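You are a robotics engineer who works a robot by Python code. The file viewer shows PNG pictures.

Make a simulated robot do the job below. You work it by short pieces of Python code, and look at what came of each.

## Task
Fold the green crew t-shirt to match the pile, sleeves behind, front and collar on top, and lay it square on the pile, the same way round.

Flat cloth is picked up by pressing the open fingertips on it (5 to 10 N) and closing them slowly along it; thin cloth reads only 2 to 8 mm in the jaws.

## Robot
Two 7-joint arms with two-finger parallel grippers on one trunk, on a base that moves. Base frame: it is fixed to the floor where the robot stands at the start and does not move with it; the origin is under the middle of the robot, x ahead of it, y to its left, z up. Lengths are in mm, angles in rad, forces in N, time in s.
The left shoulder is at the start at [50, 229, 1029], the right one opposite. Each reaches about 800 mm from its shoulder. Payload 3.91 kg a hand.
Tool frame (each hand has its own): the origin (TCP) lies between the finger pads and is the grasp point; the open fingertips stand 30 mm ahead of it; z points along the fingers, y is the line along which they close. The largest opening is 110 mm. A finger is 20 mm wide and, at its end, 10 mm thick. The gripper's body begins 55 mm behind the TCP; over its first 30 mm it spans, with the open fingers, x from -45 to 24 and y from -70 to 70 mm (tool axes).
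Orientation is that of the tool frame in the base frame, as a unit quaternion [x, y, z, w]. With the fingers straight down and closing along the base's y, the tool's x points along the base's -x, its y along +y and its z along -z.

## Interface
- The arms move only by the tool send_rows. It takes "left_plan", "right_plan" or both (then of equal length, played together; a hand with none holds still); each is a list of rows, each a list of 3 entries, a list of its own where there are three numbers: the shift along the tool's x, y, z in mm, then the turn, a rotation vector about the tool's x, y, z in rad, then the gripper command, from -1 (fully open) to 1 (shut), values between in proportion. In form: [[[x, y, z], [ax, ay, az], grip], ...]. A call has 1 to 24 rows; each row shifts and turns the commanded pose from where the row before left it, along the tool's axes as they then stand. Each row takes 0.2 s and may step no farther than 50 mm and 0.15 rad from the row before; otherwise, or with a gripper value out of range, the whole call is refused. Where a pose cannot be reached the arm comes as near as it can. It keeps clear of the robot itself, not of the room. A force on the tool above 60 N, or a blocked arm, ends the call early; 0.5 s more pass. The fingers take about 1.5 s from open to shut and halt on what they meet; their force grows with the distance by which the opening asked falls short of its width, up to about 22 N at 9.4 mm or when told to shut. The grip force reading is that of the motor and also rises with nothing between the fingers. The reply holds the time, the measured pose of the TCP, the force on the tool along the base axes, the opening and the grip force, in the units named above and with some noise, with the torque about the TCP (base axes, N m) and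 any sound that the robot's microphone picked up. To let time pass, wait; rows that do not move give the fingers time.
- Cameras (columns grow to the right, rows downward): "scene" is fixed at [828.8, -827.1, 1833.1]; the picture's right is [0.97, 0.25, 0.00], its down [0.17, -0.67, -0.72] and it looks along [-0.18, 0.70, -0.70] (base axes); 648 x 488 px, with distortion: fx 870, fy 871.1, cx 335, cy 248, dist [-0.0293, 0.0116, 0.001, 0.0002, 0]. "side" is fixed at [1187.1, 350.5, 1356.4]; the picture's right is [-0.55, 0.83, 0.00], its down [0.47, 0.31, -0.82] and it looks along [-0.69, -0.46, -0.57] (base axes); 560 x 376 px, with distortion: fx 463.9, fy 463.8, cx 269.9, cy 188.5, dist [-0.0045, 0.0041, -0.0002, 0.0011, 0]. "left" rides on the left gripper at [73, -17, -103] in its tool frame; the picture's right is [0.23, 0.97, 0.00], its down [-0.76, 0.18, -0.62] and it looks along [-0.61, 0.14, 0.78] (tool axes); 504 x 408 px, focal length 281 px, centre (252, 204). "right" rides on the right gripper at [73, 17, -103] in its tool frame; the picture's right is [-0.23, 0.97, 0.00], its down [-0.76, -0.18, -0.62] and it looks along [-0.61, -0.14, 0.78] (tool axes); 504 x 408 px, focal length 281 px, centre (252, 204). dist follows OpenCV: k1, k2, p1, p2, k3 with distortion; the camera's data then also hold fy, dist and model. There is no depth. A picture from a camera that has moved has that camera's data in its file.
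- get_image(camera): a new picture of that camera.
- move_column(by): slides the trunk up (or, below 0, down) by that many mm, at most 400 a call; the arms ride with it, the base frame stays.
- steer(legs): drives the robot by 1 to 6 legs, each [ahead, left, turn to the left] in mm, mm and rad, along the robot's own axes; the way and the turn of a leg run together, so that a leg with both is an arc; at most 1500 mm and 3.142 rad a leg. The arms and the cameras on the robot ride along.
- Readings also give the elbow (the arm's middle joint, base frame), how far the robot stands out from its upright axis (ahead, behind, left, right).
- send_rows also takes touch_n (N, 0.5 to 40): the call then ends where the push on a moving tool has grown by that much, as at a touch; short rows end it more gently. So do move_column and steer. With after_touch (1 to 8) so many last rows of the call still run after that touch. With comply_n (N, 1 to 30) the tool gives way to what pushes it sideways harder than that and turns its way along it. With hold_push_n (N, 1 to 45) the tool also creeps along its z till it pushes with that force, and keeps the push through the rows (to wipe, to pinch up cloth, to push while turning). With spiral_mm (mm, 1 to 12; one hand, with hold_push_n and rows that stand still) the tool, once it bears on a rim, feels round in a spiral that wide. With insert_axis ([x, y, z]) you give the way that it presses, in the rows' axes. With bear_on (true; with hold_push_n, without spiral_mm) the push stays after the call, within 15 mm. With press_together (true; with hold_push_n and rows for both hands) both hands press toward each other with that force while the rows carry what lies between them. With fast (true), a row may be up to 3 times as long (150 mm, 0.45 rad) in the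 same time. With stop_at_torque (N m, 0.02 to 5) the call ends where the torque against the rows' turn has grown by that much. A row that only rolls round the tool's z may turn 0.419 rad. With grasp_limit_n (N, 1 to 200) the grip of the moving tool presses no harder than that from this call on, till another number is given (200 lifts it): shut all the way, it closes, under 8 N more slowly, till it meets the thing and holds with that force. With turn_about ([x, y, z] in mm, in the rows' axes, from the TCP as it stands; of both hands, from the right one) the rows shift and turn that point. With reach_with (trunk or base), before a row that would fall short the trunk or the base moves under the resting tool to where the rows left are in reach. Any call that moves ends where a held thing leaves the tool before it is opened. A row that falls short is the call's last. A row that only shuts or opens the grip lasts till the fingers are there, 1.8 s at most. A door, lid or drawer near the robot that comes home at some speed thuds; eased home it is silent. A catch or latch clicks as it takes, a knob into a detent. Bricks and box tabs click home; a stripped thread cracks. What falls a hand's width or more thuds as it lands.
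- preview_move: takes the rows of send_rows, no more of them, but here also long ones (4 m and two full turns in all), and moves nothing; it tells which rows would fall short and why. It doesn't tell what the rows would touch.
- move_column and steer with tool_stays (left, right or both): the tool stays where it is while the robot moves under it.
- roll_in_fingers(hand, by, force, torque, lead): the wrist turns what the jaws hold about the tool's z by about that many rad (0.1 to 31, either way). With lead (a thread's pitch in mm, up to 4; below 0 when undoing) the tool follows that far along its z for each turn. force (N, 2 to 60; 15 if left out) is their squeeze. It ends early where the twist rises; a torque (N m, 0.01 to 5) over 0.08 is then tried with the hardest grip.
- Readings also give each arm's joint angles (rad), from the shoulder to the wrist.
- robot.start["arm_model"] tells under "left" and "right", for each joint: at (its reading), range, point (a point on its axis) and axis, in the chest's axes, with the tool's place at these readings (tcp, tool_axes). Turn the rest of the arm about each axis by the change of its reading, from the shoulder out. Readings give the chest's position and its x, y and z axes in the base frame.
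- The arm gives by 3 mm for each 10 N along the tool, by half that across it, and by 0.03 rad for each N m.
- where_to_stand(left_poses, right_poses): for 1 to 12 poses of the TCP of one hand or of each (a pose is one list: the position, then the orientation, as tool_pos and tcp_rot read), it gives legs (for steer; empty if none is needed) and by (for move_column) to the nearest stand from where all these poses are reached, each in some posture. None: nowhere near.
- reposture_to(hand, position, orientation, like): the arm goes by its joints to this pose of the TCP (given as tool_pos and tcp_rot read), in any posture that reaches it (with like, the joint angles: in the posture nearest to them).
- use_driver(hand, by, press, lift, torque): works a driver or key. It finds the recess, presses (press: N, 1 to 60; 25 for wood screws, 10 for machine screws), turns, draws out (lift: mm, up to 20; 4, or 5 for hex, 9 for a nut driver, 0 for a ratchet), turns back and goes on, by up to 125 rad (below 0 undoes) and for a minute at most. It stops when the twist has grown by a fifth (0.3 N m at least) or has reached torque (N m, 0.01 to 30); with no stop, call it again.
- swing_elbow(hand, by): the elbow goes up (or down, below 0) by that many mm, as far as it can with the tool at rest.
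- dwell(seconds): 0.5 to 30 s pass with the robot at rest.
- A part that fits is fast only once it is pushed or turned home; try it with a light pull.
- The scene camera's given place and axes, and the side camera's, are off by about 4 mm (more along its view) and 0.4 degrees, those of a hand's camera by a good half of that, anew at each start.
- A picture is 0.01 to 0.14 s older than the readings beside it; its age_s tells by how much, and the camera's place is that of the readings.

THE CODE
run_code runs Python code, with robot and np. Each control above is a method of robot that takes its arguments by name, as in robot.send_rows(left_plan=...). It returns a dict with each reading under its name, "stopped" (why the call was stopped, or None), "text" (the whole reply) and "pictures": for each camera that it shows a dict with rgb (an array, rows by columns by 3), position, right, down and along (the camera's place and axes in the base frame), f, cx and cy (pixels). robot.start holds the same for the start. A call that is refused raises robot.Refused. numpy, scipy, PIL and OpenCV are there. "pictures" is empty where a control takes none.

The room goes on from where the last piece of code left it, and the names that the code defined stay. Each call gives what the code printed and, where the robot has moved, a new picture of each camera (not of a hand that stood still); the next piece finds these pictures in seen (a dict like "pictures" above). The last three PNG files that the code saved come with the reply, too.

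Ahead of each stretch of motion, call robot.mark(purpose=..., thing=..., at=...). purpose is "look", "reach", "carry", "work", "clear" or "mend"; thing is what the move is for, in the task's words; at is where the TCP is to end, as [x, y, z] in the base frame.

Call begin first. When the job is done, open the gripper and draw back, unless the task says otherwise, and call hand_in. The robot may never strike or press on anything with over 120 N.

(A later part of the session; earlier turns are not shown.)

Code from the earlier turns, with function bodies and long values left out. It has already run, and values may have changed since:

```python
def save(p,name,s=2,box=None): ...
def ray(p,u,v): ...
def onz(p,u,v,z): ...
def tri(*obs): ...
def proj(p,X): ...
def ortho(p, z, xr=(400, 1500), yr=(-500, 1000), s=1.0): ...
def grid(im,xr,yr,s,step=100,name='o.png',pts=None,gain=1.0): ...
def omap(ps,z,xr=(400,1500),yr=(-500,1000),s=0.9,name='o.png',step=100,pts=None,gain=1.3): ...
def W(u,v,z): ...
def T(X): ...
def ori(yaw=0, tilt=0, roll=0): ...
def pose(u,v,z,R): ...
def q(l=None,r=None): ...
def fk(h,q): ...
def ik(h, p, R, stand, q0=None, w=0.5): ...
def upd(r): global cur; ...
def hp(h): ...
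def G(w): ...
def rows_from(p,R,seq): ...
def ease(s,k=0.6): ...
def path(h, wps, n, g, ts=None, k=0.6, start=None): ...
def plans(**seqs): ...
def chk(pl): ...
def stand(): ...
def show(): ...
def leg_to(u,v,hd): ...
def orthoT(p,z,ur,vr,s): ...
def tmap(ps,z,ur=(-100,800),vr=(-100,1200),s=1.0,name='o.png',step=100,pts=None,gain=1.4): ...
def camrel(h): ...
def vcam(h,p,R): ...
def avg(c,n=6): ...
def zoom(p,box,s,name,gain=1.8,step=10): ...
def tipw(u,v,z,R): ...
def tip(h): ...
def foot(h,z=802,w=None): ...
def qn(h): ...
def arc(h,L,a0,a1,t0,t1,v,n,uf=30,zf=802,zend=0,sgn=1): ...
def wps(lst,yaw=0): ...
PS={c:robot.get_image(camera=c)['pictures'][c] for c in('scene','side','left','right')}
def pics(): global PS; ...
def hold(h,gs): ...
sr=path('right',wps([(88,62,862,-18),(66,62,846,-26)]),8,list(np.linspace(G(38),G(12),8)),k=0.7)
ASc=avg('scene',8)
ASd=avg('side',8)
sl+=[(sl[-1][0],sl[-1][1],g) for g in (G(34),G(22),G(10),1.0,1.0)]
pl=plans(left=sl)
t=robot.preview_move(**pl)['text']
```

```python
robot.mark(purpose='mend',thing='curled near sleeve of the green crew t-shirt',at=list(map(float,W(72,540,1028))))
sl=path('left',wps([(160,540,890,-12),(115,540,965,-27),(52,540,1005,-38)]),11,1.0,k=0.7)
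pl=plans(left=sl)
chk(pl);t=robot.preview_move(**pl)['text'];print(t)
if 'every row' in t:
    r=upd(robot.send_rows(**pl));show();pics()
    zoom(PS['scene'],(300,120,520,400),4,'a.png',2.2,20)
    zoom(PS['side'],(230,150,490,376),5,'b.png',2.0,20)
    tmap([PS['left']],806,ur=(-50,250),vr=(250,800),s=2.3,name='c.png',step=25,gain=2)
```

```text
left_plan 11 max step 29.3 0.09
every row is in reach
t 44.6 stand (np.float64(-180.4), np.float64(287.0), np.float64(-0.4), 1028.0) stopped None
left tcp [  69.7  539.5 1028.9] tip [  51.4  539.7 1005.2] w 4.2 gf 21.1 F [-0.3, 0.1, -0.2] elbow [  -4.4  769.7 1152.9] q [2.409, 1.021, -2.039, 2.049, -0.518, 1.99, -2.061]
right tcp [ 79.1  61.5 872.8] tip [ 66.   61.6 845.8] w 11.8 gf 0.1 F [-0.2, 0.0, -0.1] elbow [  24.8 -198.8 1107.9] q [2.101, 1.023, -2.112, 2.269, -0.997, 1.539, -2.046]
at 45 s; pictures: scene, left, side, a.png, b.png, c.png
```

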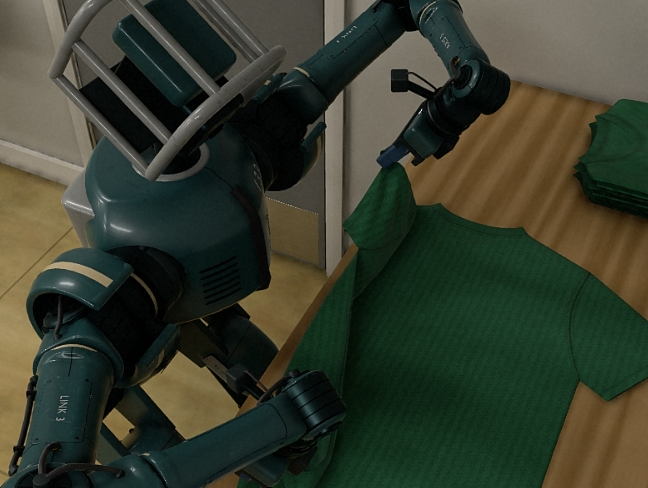

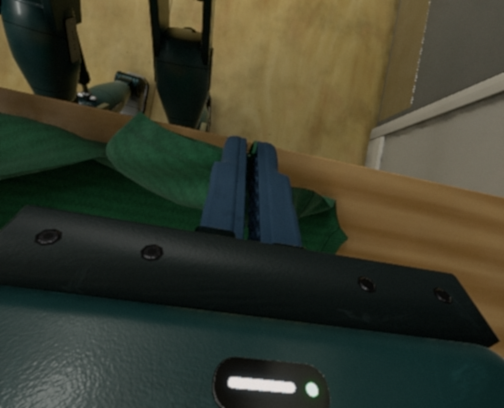

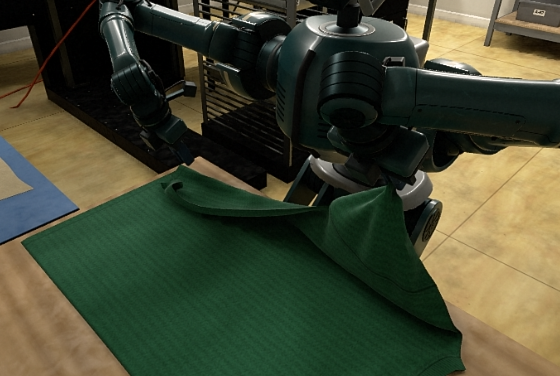

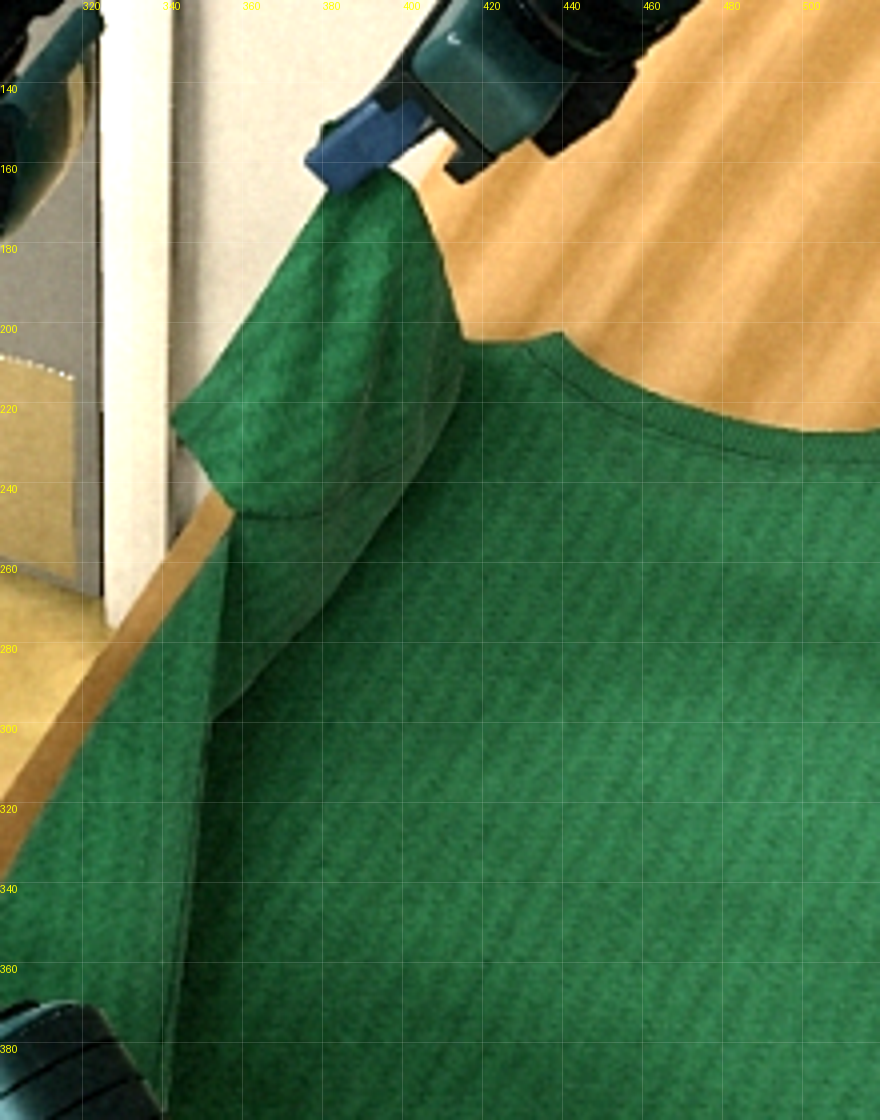

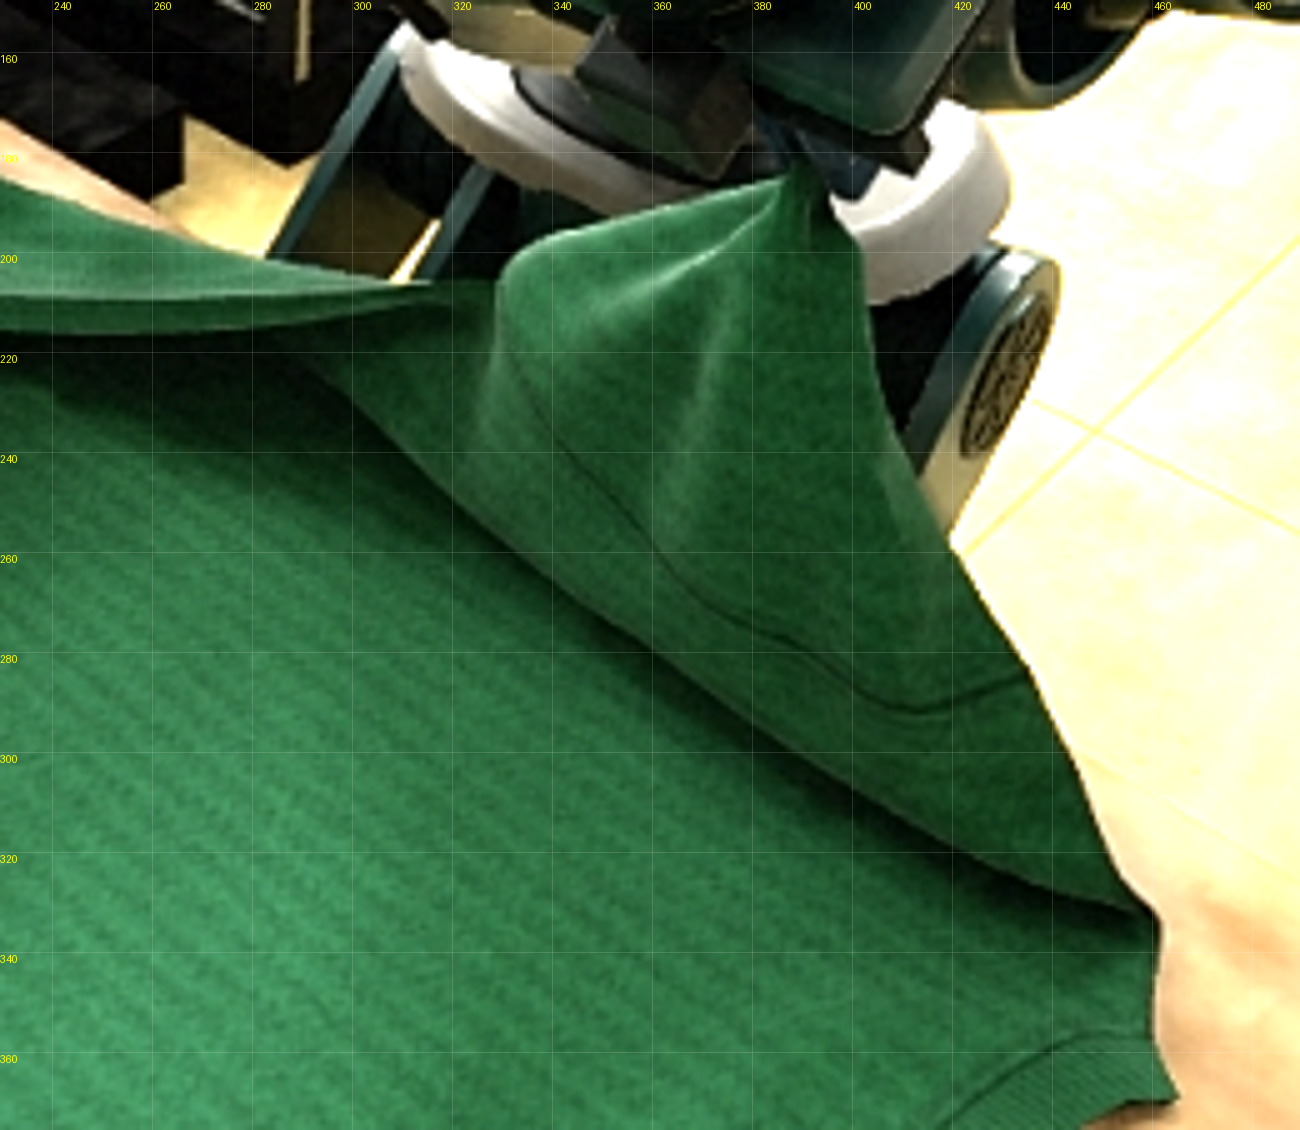

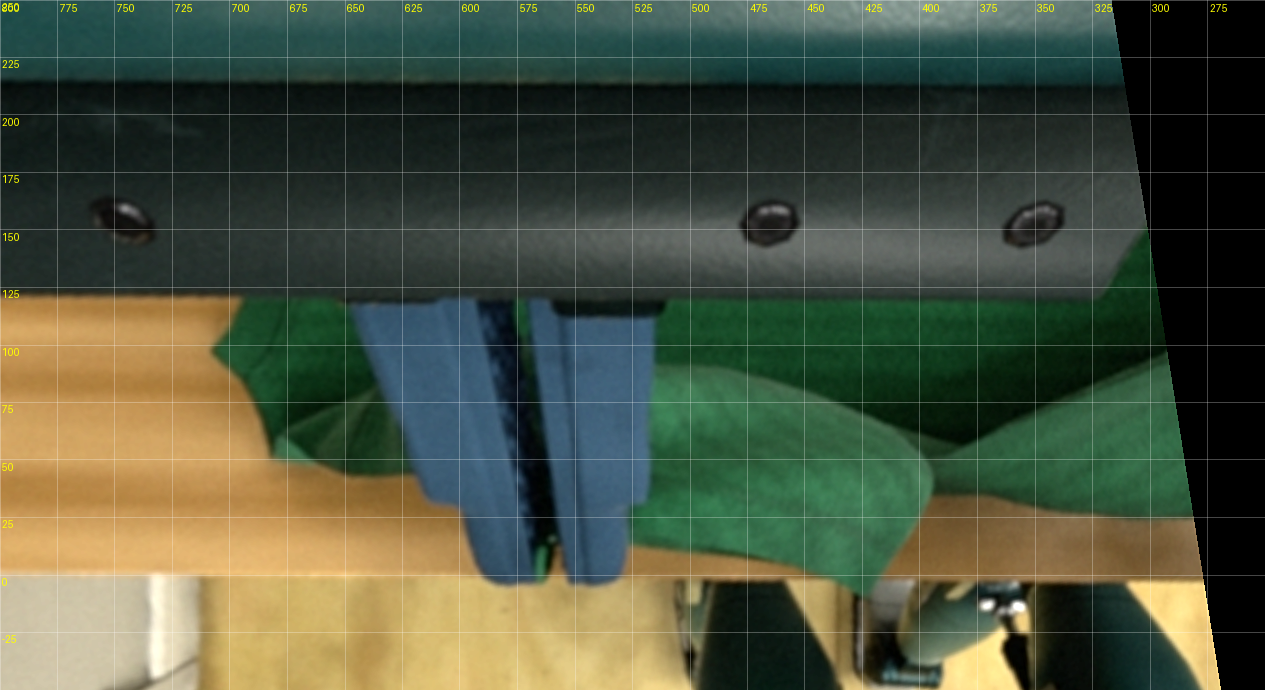

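```python
robot.mark(purpose='mend',thing='near sleeve of the green crew t-shirt',at=list(map(float,W(258,548,862))))
for te in(-54,-50,-46,-42):
    sl=path('left',wps([(125,542,985,-45),(190,545,932,max(te,-50)),(226,547,878,te),(238,548,842,te)]),11,1.0,k=0.7)
    pl=plans(left=sl)
    t=robot.preview_move(**pl)['text'];print(te,t[:200])
    if 'every row' in t: break
chk(pl)
if 'every row' in t:
    r=upd(robot.send_rows(**pl));show();pics()
    zoom(PS['scene'],(330,180,550,400),4,'a.png',2.2,20)
    tmap([PS['scene']],806,ur=(-50,450),vr=(150,800),s=1.8,name='b.png',step=25,gain=2)
    tmap([PS['left']],806,ur=(-50,300),vr=(350,800),s=2.3,name='c.png',step=25,gain=2)
```

```text
-54 every row is in reach
left_plan 11 max step 36.0 0.045
t 47.7 stand (np.float64(-180.4), np.float64(287.0), np.float64(-0.4), 1029.1) stopped None
left tcp [262.1 547.8 857.8] tip [237.8 547.8 840.2] w 4.2 gf 22.2 F [-0.5, -0.3, -0.2] elbow [ 152.8  628.4 1091. ] q [1.838, 0.415, -2.428, 1.031, -0.602, 2.007, -2.794]
right tcp [ 79.1  61.6 872.7] tip [ 65.9  61.7 845.7] w 11.8 gf 0.1 F [-0.2, -0.2, -0.2] elbow [  25.8 -198.9 1109. ] q [2.1, 1.021, -2.112, 2.269, -1.0, 1.536, -2.046]
at 48 s; pictures: scene, left, side, a.png, b.png, c.png
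```

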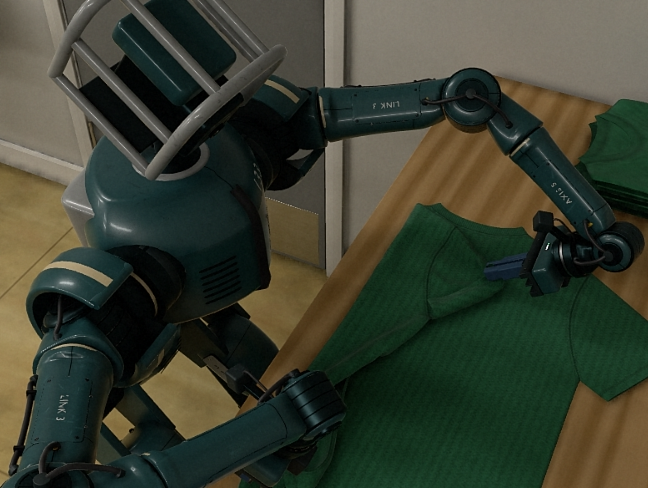

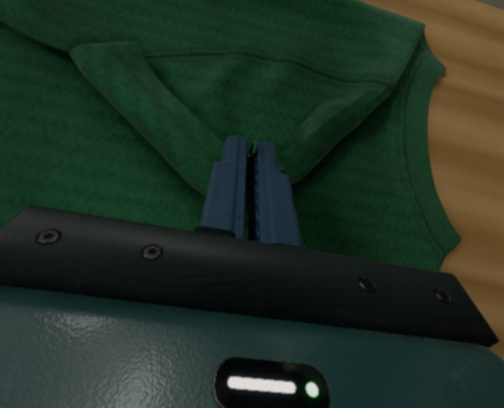

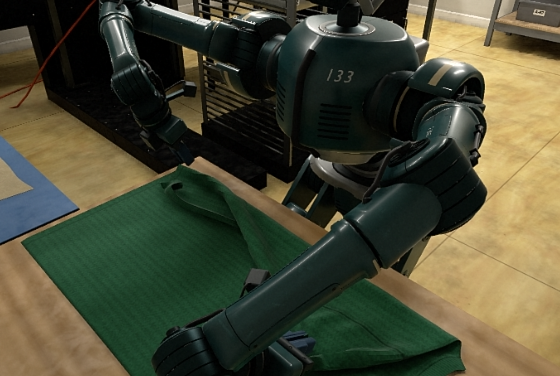

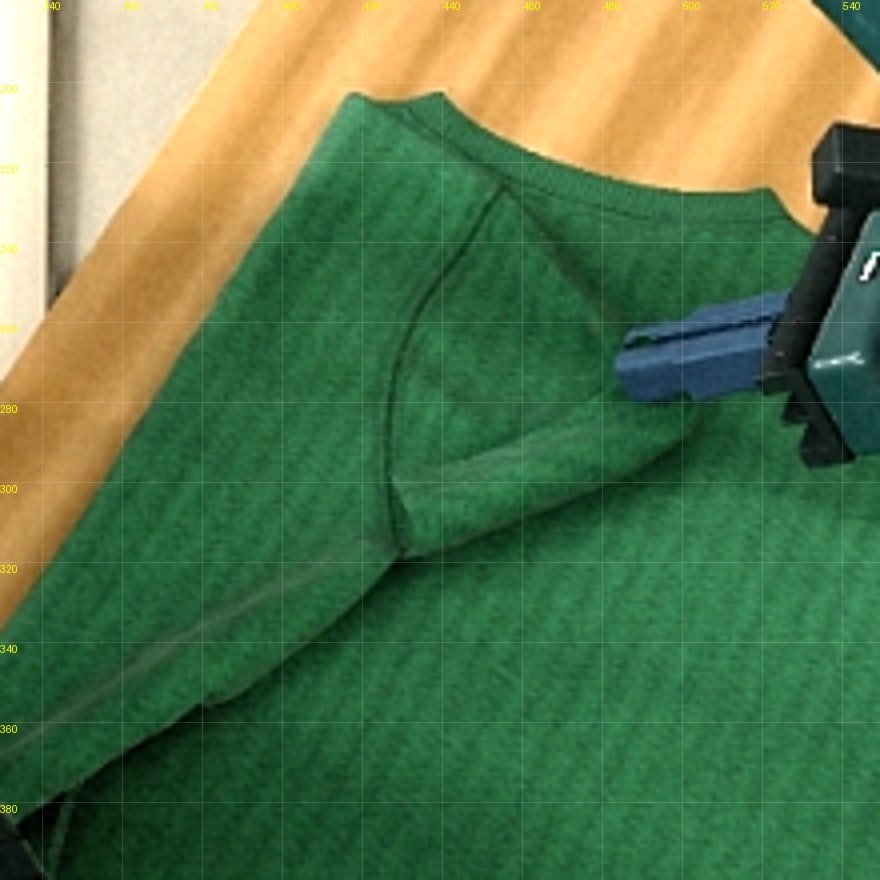

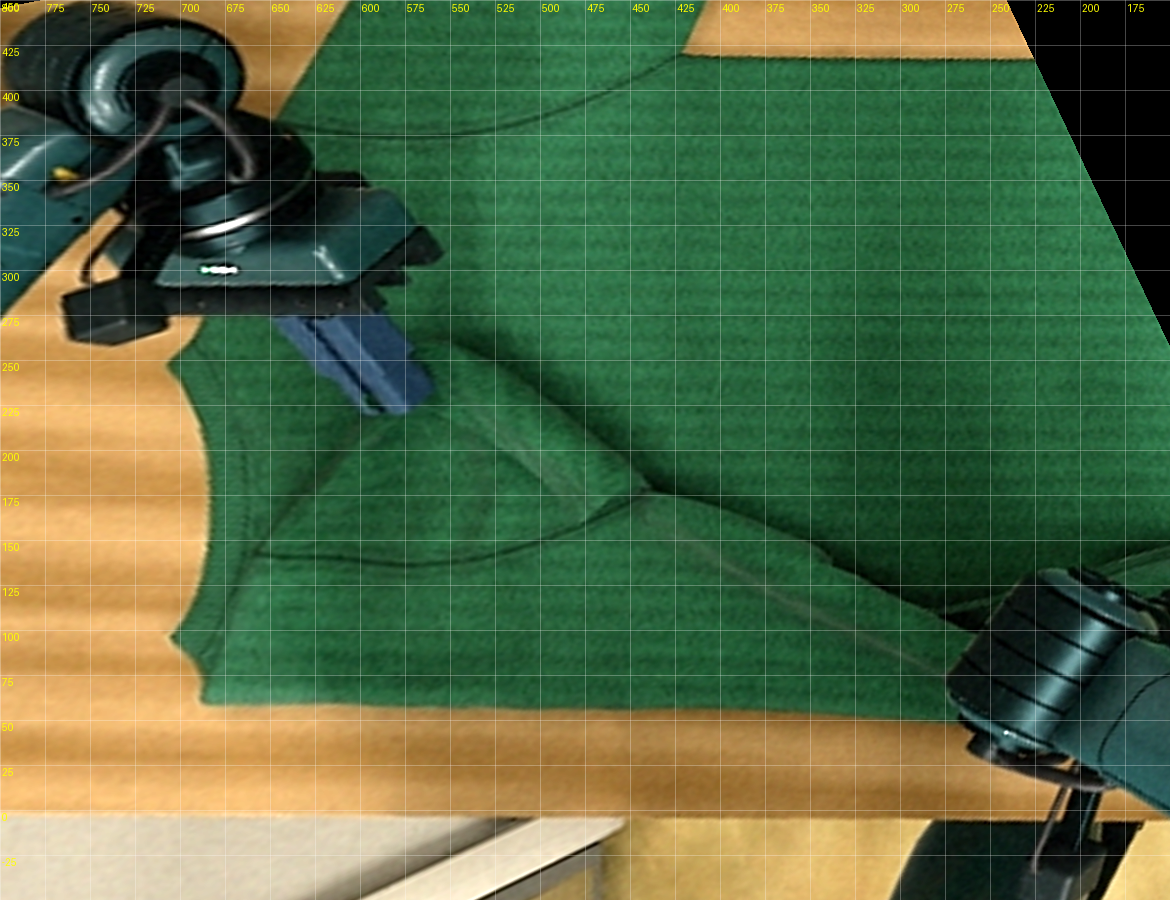

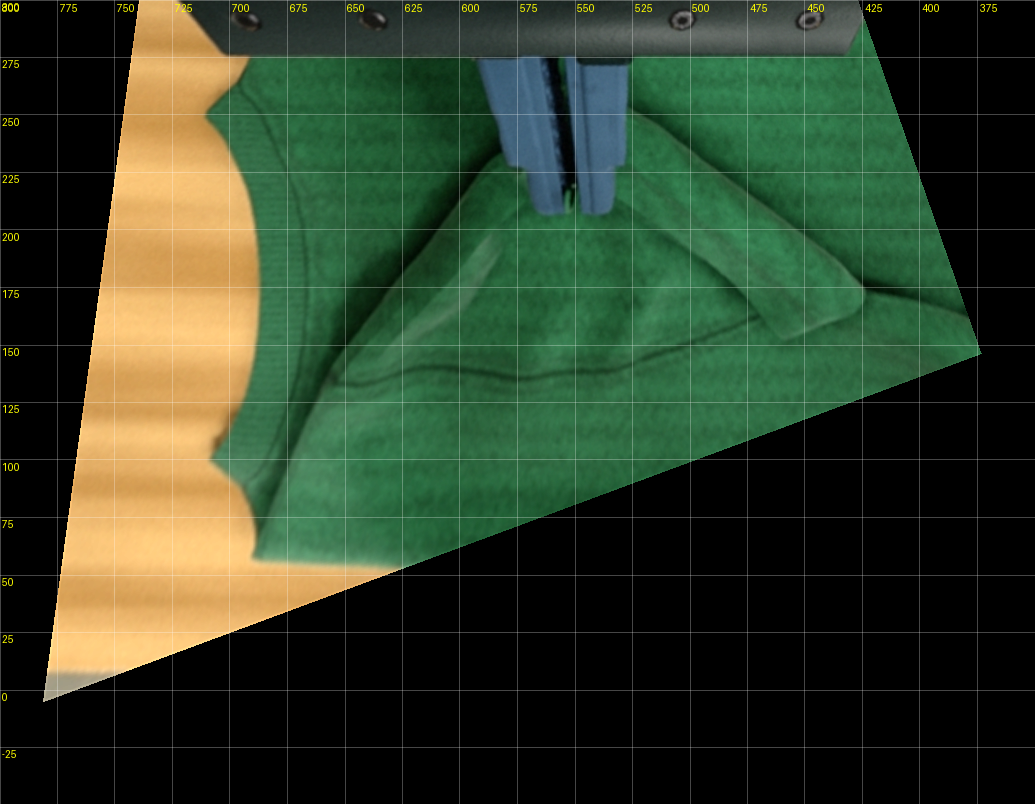

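```python
ASc=avg('scene',6);ASd=avg('side',6);AR=avg('right',4)
zoom(ASd,(140,145,360,320),6,'a.png',2.2,20)
zoom(ASc,(220,280,460,488),5,'b.png',2.6,20)
zoom(AR,(130,20,504,260),3,'c.png',2.0,20)
```

```text
at 48 s; pictures: a.png, b.png, c.png
```

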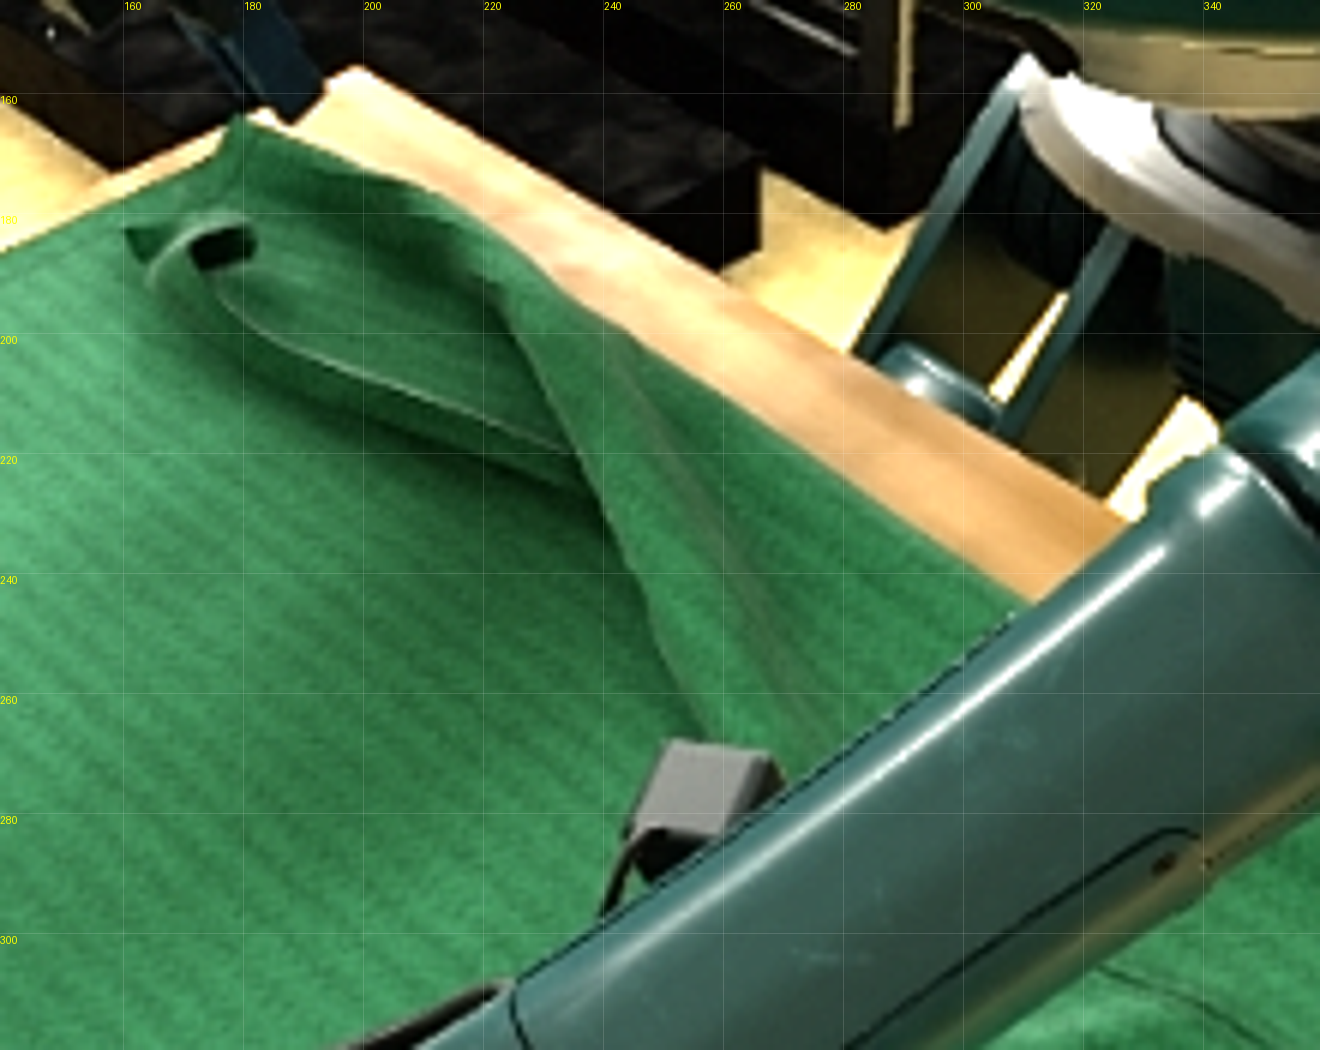

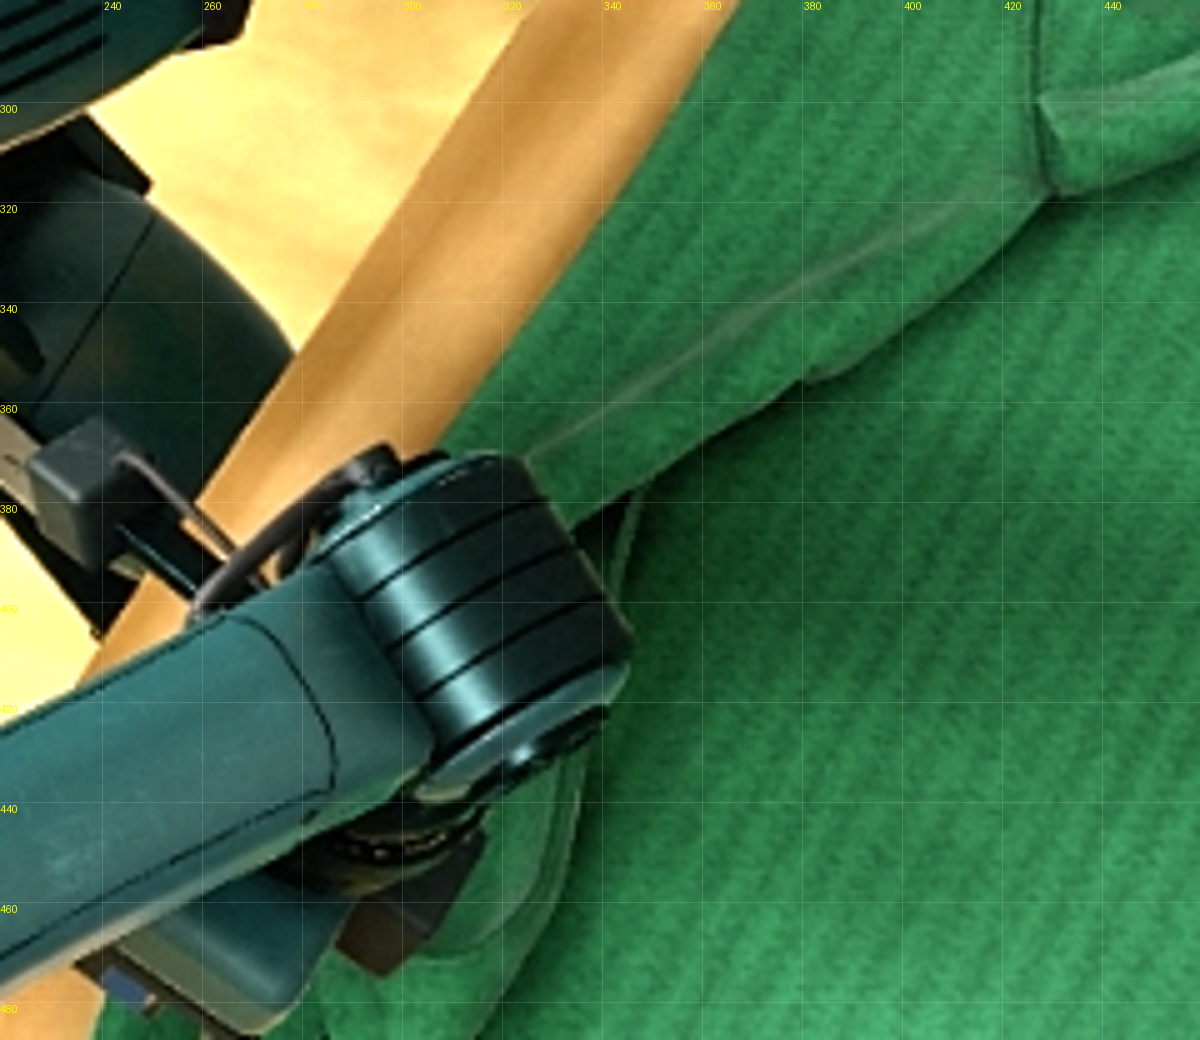

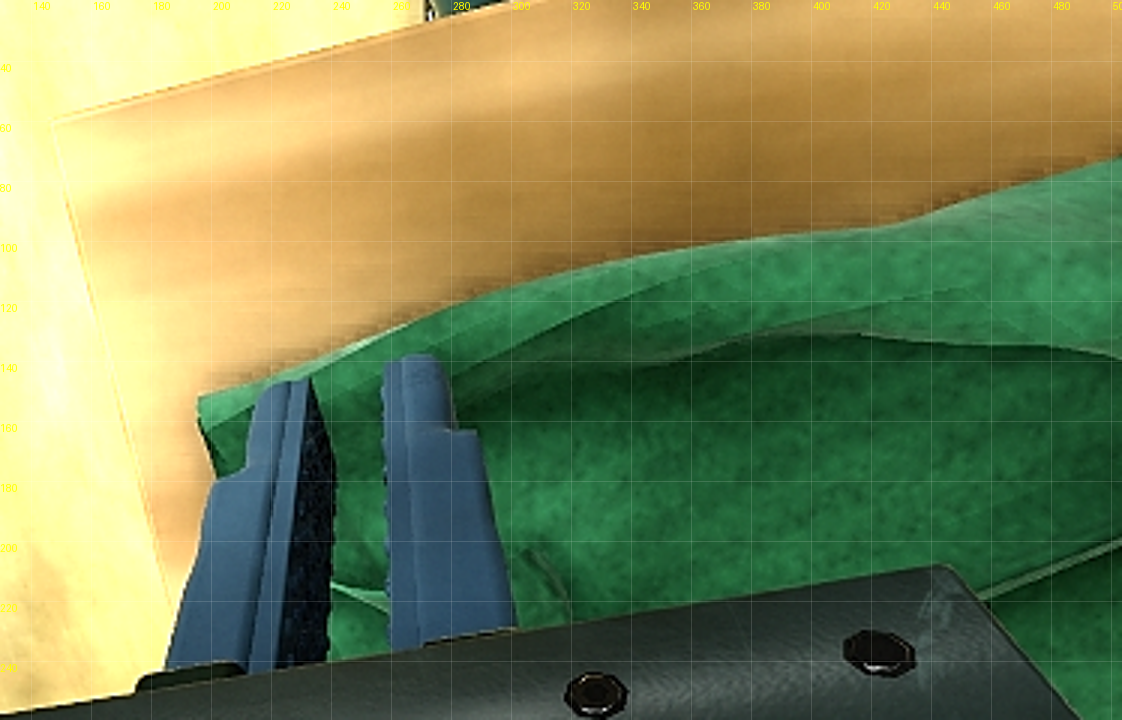

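```python
robot.mark(purpose='mend',thing='near hem corner of the green crew t-shirt',at=list(map(float,W(128,80,885))))
print([T(onz(ASd,*a,z)) for a,z in(((177,180),822),((164,191),808),((181,185),815),((160,183),803))])
sr=path('right',wps([(95,70,860,-18),(124,80,858,-8)]),5,list(np.linspace(G(25),G(50),4))+[G(50)],k=0.7)
pl=plans(right=sr)
chk(pl);t=robot.preview_move(**pl)['text'];print(t)
if 'every row' in t:
    r=upd(robot.send_rows(**pl));show();AR=avg('right',4);ASc=avg('scene',4);ASd=avg('side',4)
    zoom(AR,(130,20,504,260),3,'a.png',2.0,20)
    tmap([AR],812,ur=(20,220),vr=(-20,260),s=4,name='b.png',step=20,gain=2)
```

```text
[array([116.6,  76.5, 822. ]), array([148.8,  72.9, 808. ]), array([116.3,  88.7, 815. ]), array([133.8,  35. , 803. ])]
right_plan 5 max step 15.0 0.087
every row is in reach
t 49.3 stand (np.float64(-180.4), np.float64(287.0), np.float64(-0.4), 1027.9) stopped None
left tcp [262.  547.7 857.8] tip [237.7 547.7 840.2] w 4.2 gf 22.2 F [-0.2, -0.1, 0.1] elbow [ 152.8  628.1 1090. ] q [1.841, 0.415, -2.428, 1.033, -0.6, 2.007, -2.794]
right tcp [128.2  80.4 887.6] tip [124.   80.3 857.9] w 50.5 gf 0.1 F [0.1, -0.2, -0.1] elbow [  31.8 -187.4 1128.9] q [2.171, 0.963, -2.059, 2.281, -1.173, 1.433, -1.955]
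at 49 s; pictures: scene, right, side, a.png, b.png
```

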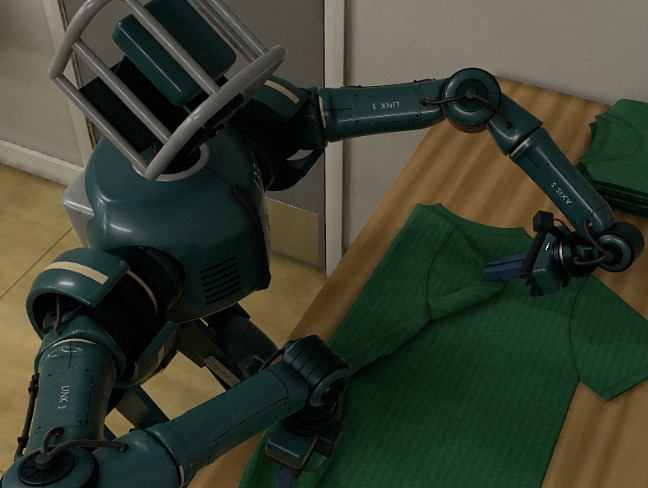

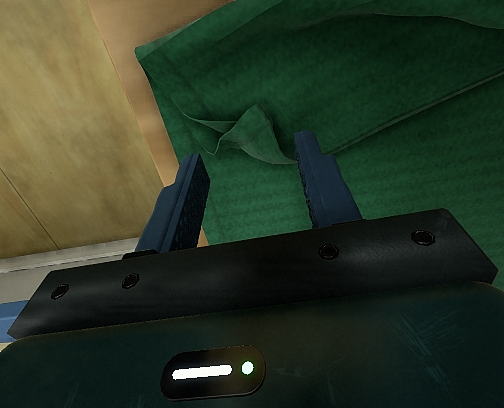

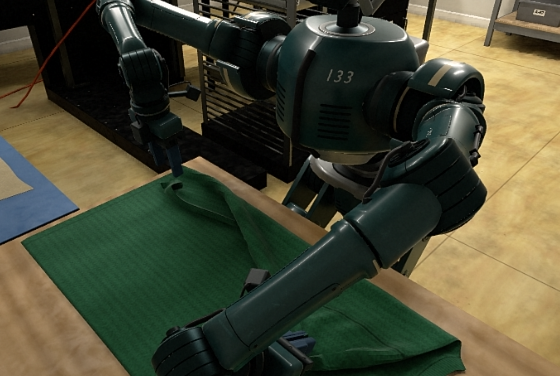

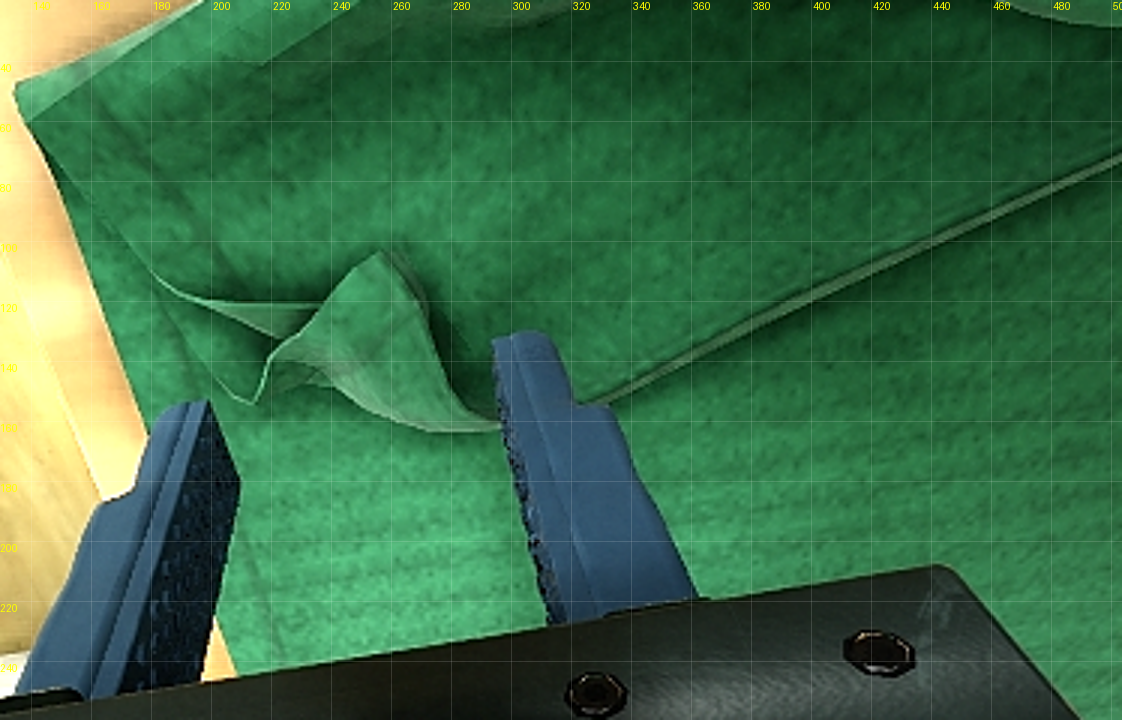

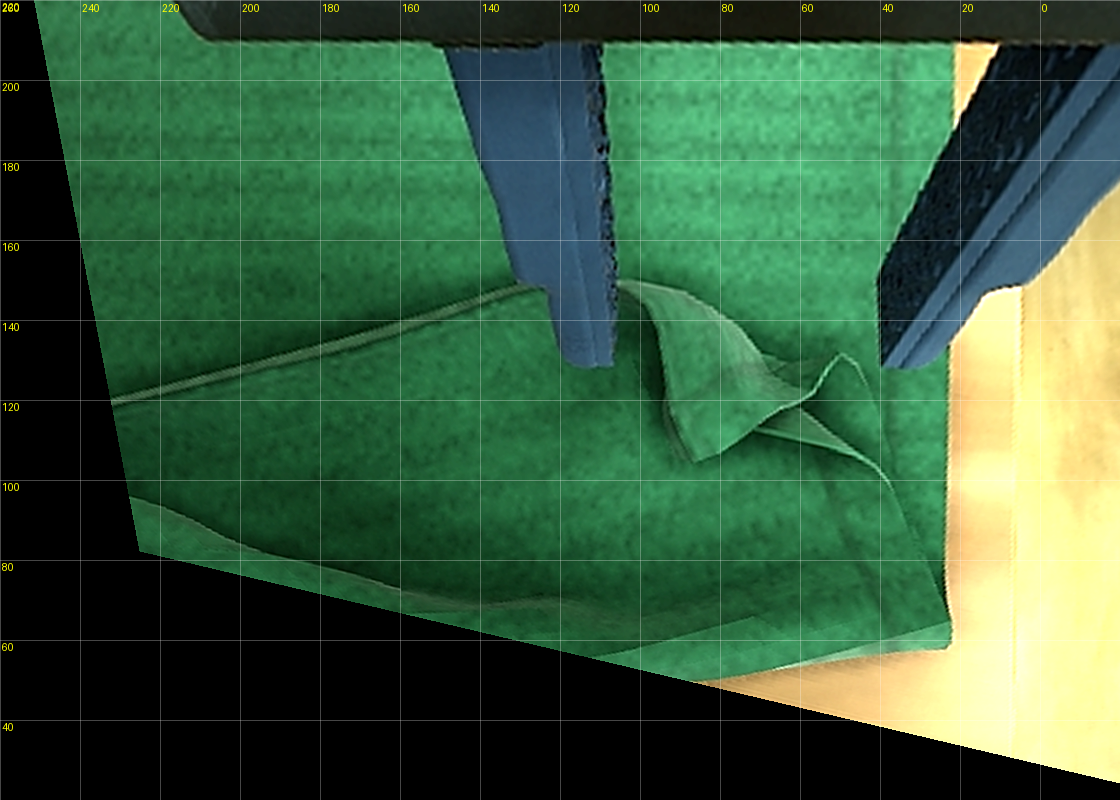

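```python
robot.mark(purpose='mend',thing='near hem corner of the green crew t-shirt',at=list(map(float,W(125,80,838))))
sr=path('right',[tipw(118,80,809,ori(20,-14))],5,G(44),k=0.7)
sr+=[(sr[-1][0],sr[-1][1],g) for g in (G(32),G(20),G(10),1.0,1.0)]
pl=plans(right=sr)
chk(pl);t=robot.preview_move(**pl)['text'];print(t)
if 'every row' in t:
    r=upd(robot.send_rows(**pl));show();pics()
    zoom(PS['right'],(130,20,504,260),3,'a.png',2.0,20)
```

```text
right_plan 10 max step 13.7 0.101
every row is in reach
t 57.6 stand (np.float64(-180.4), np.float64(287.0), np.float64(-0.4), 1027.9) stopped None
left tcp [262.  547.8 858.1] tip [237.7 547.8 840.5] w 4.2 gf 21.6 F [0.0, -0.4, 0.1] elbow [ 152.8  628.2 1091.2] q [1.841, 0.417, -2.428, 1.033, -0.6, 2.009, -2.794]
right tcp [124.7  81.9 838. ] tip [117.8  79.5 808.9] w 3.8 gf 7.2 F [0.0, -0.1, 0.0] elbow [  63.1 -171.1 1107.9] q [2.007, 0.881, -2.086, 2.239, -1.258, 1.424, -2.265]
at 58 s; pictures: scene, right, side, a.png
```

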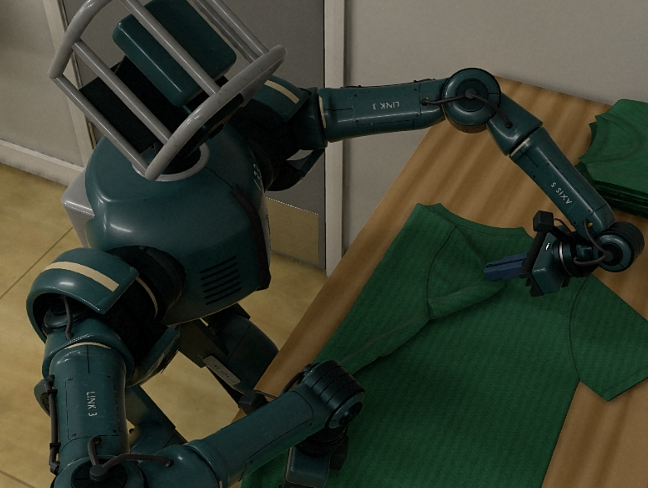

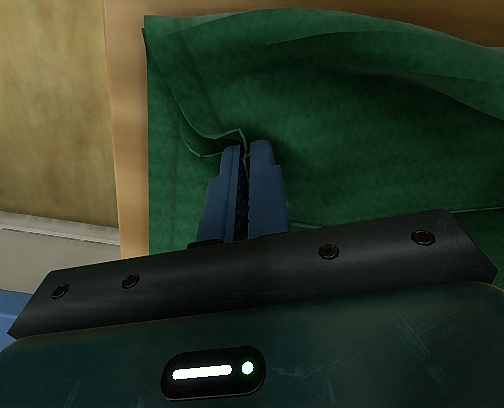

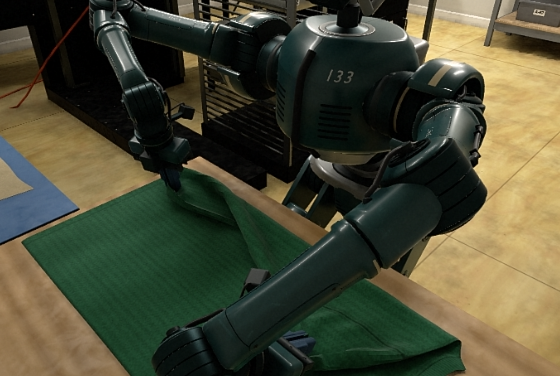

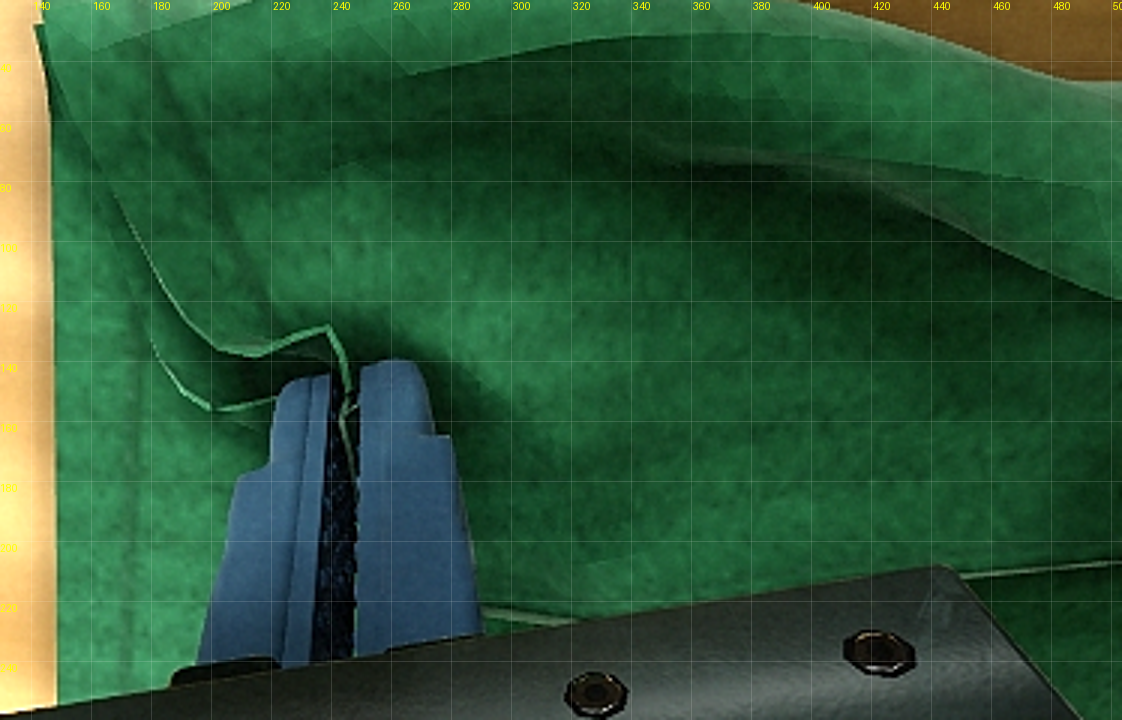

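```python
robot.mark(purpose='mend',thing='near flap of the green crew t-shirt',at=list(map(float,W(128,42,850))))
n=7
pl=plans(left=path('left',wps([(216,548,842,-54)]),n,1.0,k=0.7),
         right=path('right',[tipw(119,66,819,ori(16,-18)),tipw(118,40,823,ori(8,-24))],n,1.0,k=0.7))
chk(pl);t=robot.preview_move(**pl)['text'];print(t)
if 'every row' in t:
    r=upd(robot.send_rows(**pl));show();pics()
    zoom(PS['side'],(140,145,360,320),5,'a.png',2.2,20)
    tmap([PS['scene']],806,ur=(-50,450),vr=(0,800),s=1.6,name='b.png',step=25,gain=2)
    tmap([PS['right']],808,ur=(-20,220),vr=(-20,260),s=4,name='c.png',step=20,gain=2)
```

```text
left_plan 7 max step 4.3 0.001
right_plan 7 max step 8.2 0.055
every row is in reach
t 59.4 stand (np.float64(-180.4), np.float64(287.0), np.float64(-0.4), 1029.0) stopped None
left tcp [240.4 548.3 859.9] tip [216.1 548.3 842.3] w 4.2 gf 21.8 F [0.1, 0.1, 0.0] elbow [ 139.   661.3 1084. ] q [1.819, 0.541, -2.258, 1.183, -0.705, 2.007, -2.658]
right tcp [130.3  42.2 850.3] tip [118.2  40.5 822.9] w 3.8 gf 8.2 F [0.1, 0.5, 0.0] elbow [  45.1 -186.9 1104.9] q [2.033, 0.956, -2.14, 2.101, -1.107, 1.557, -2.285]
at 59 s; pictures: scene, right, left, side, a.png, b.png, c.png
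```

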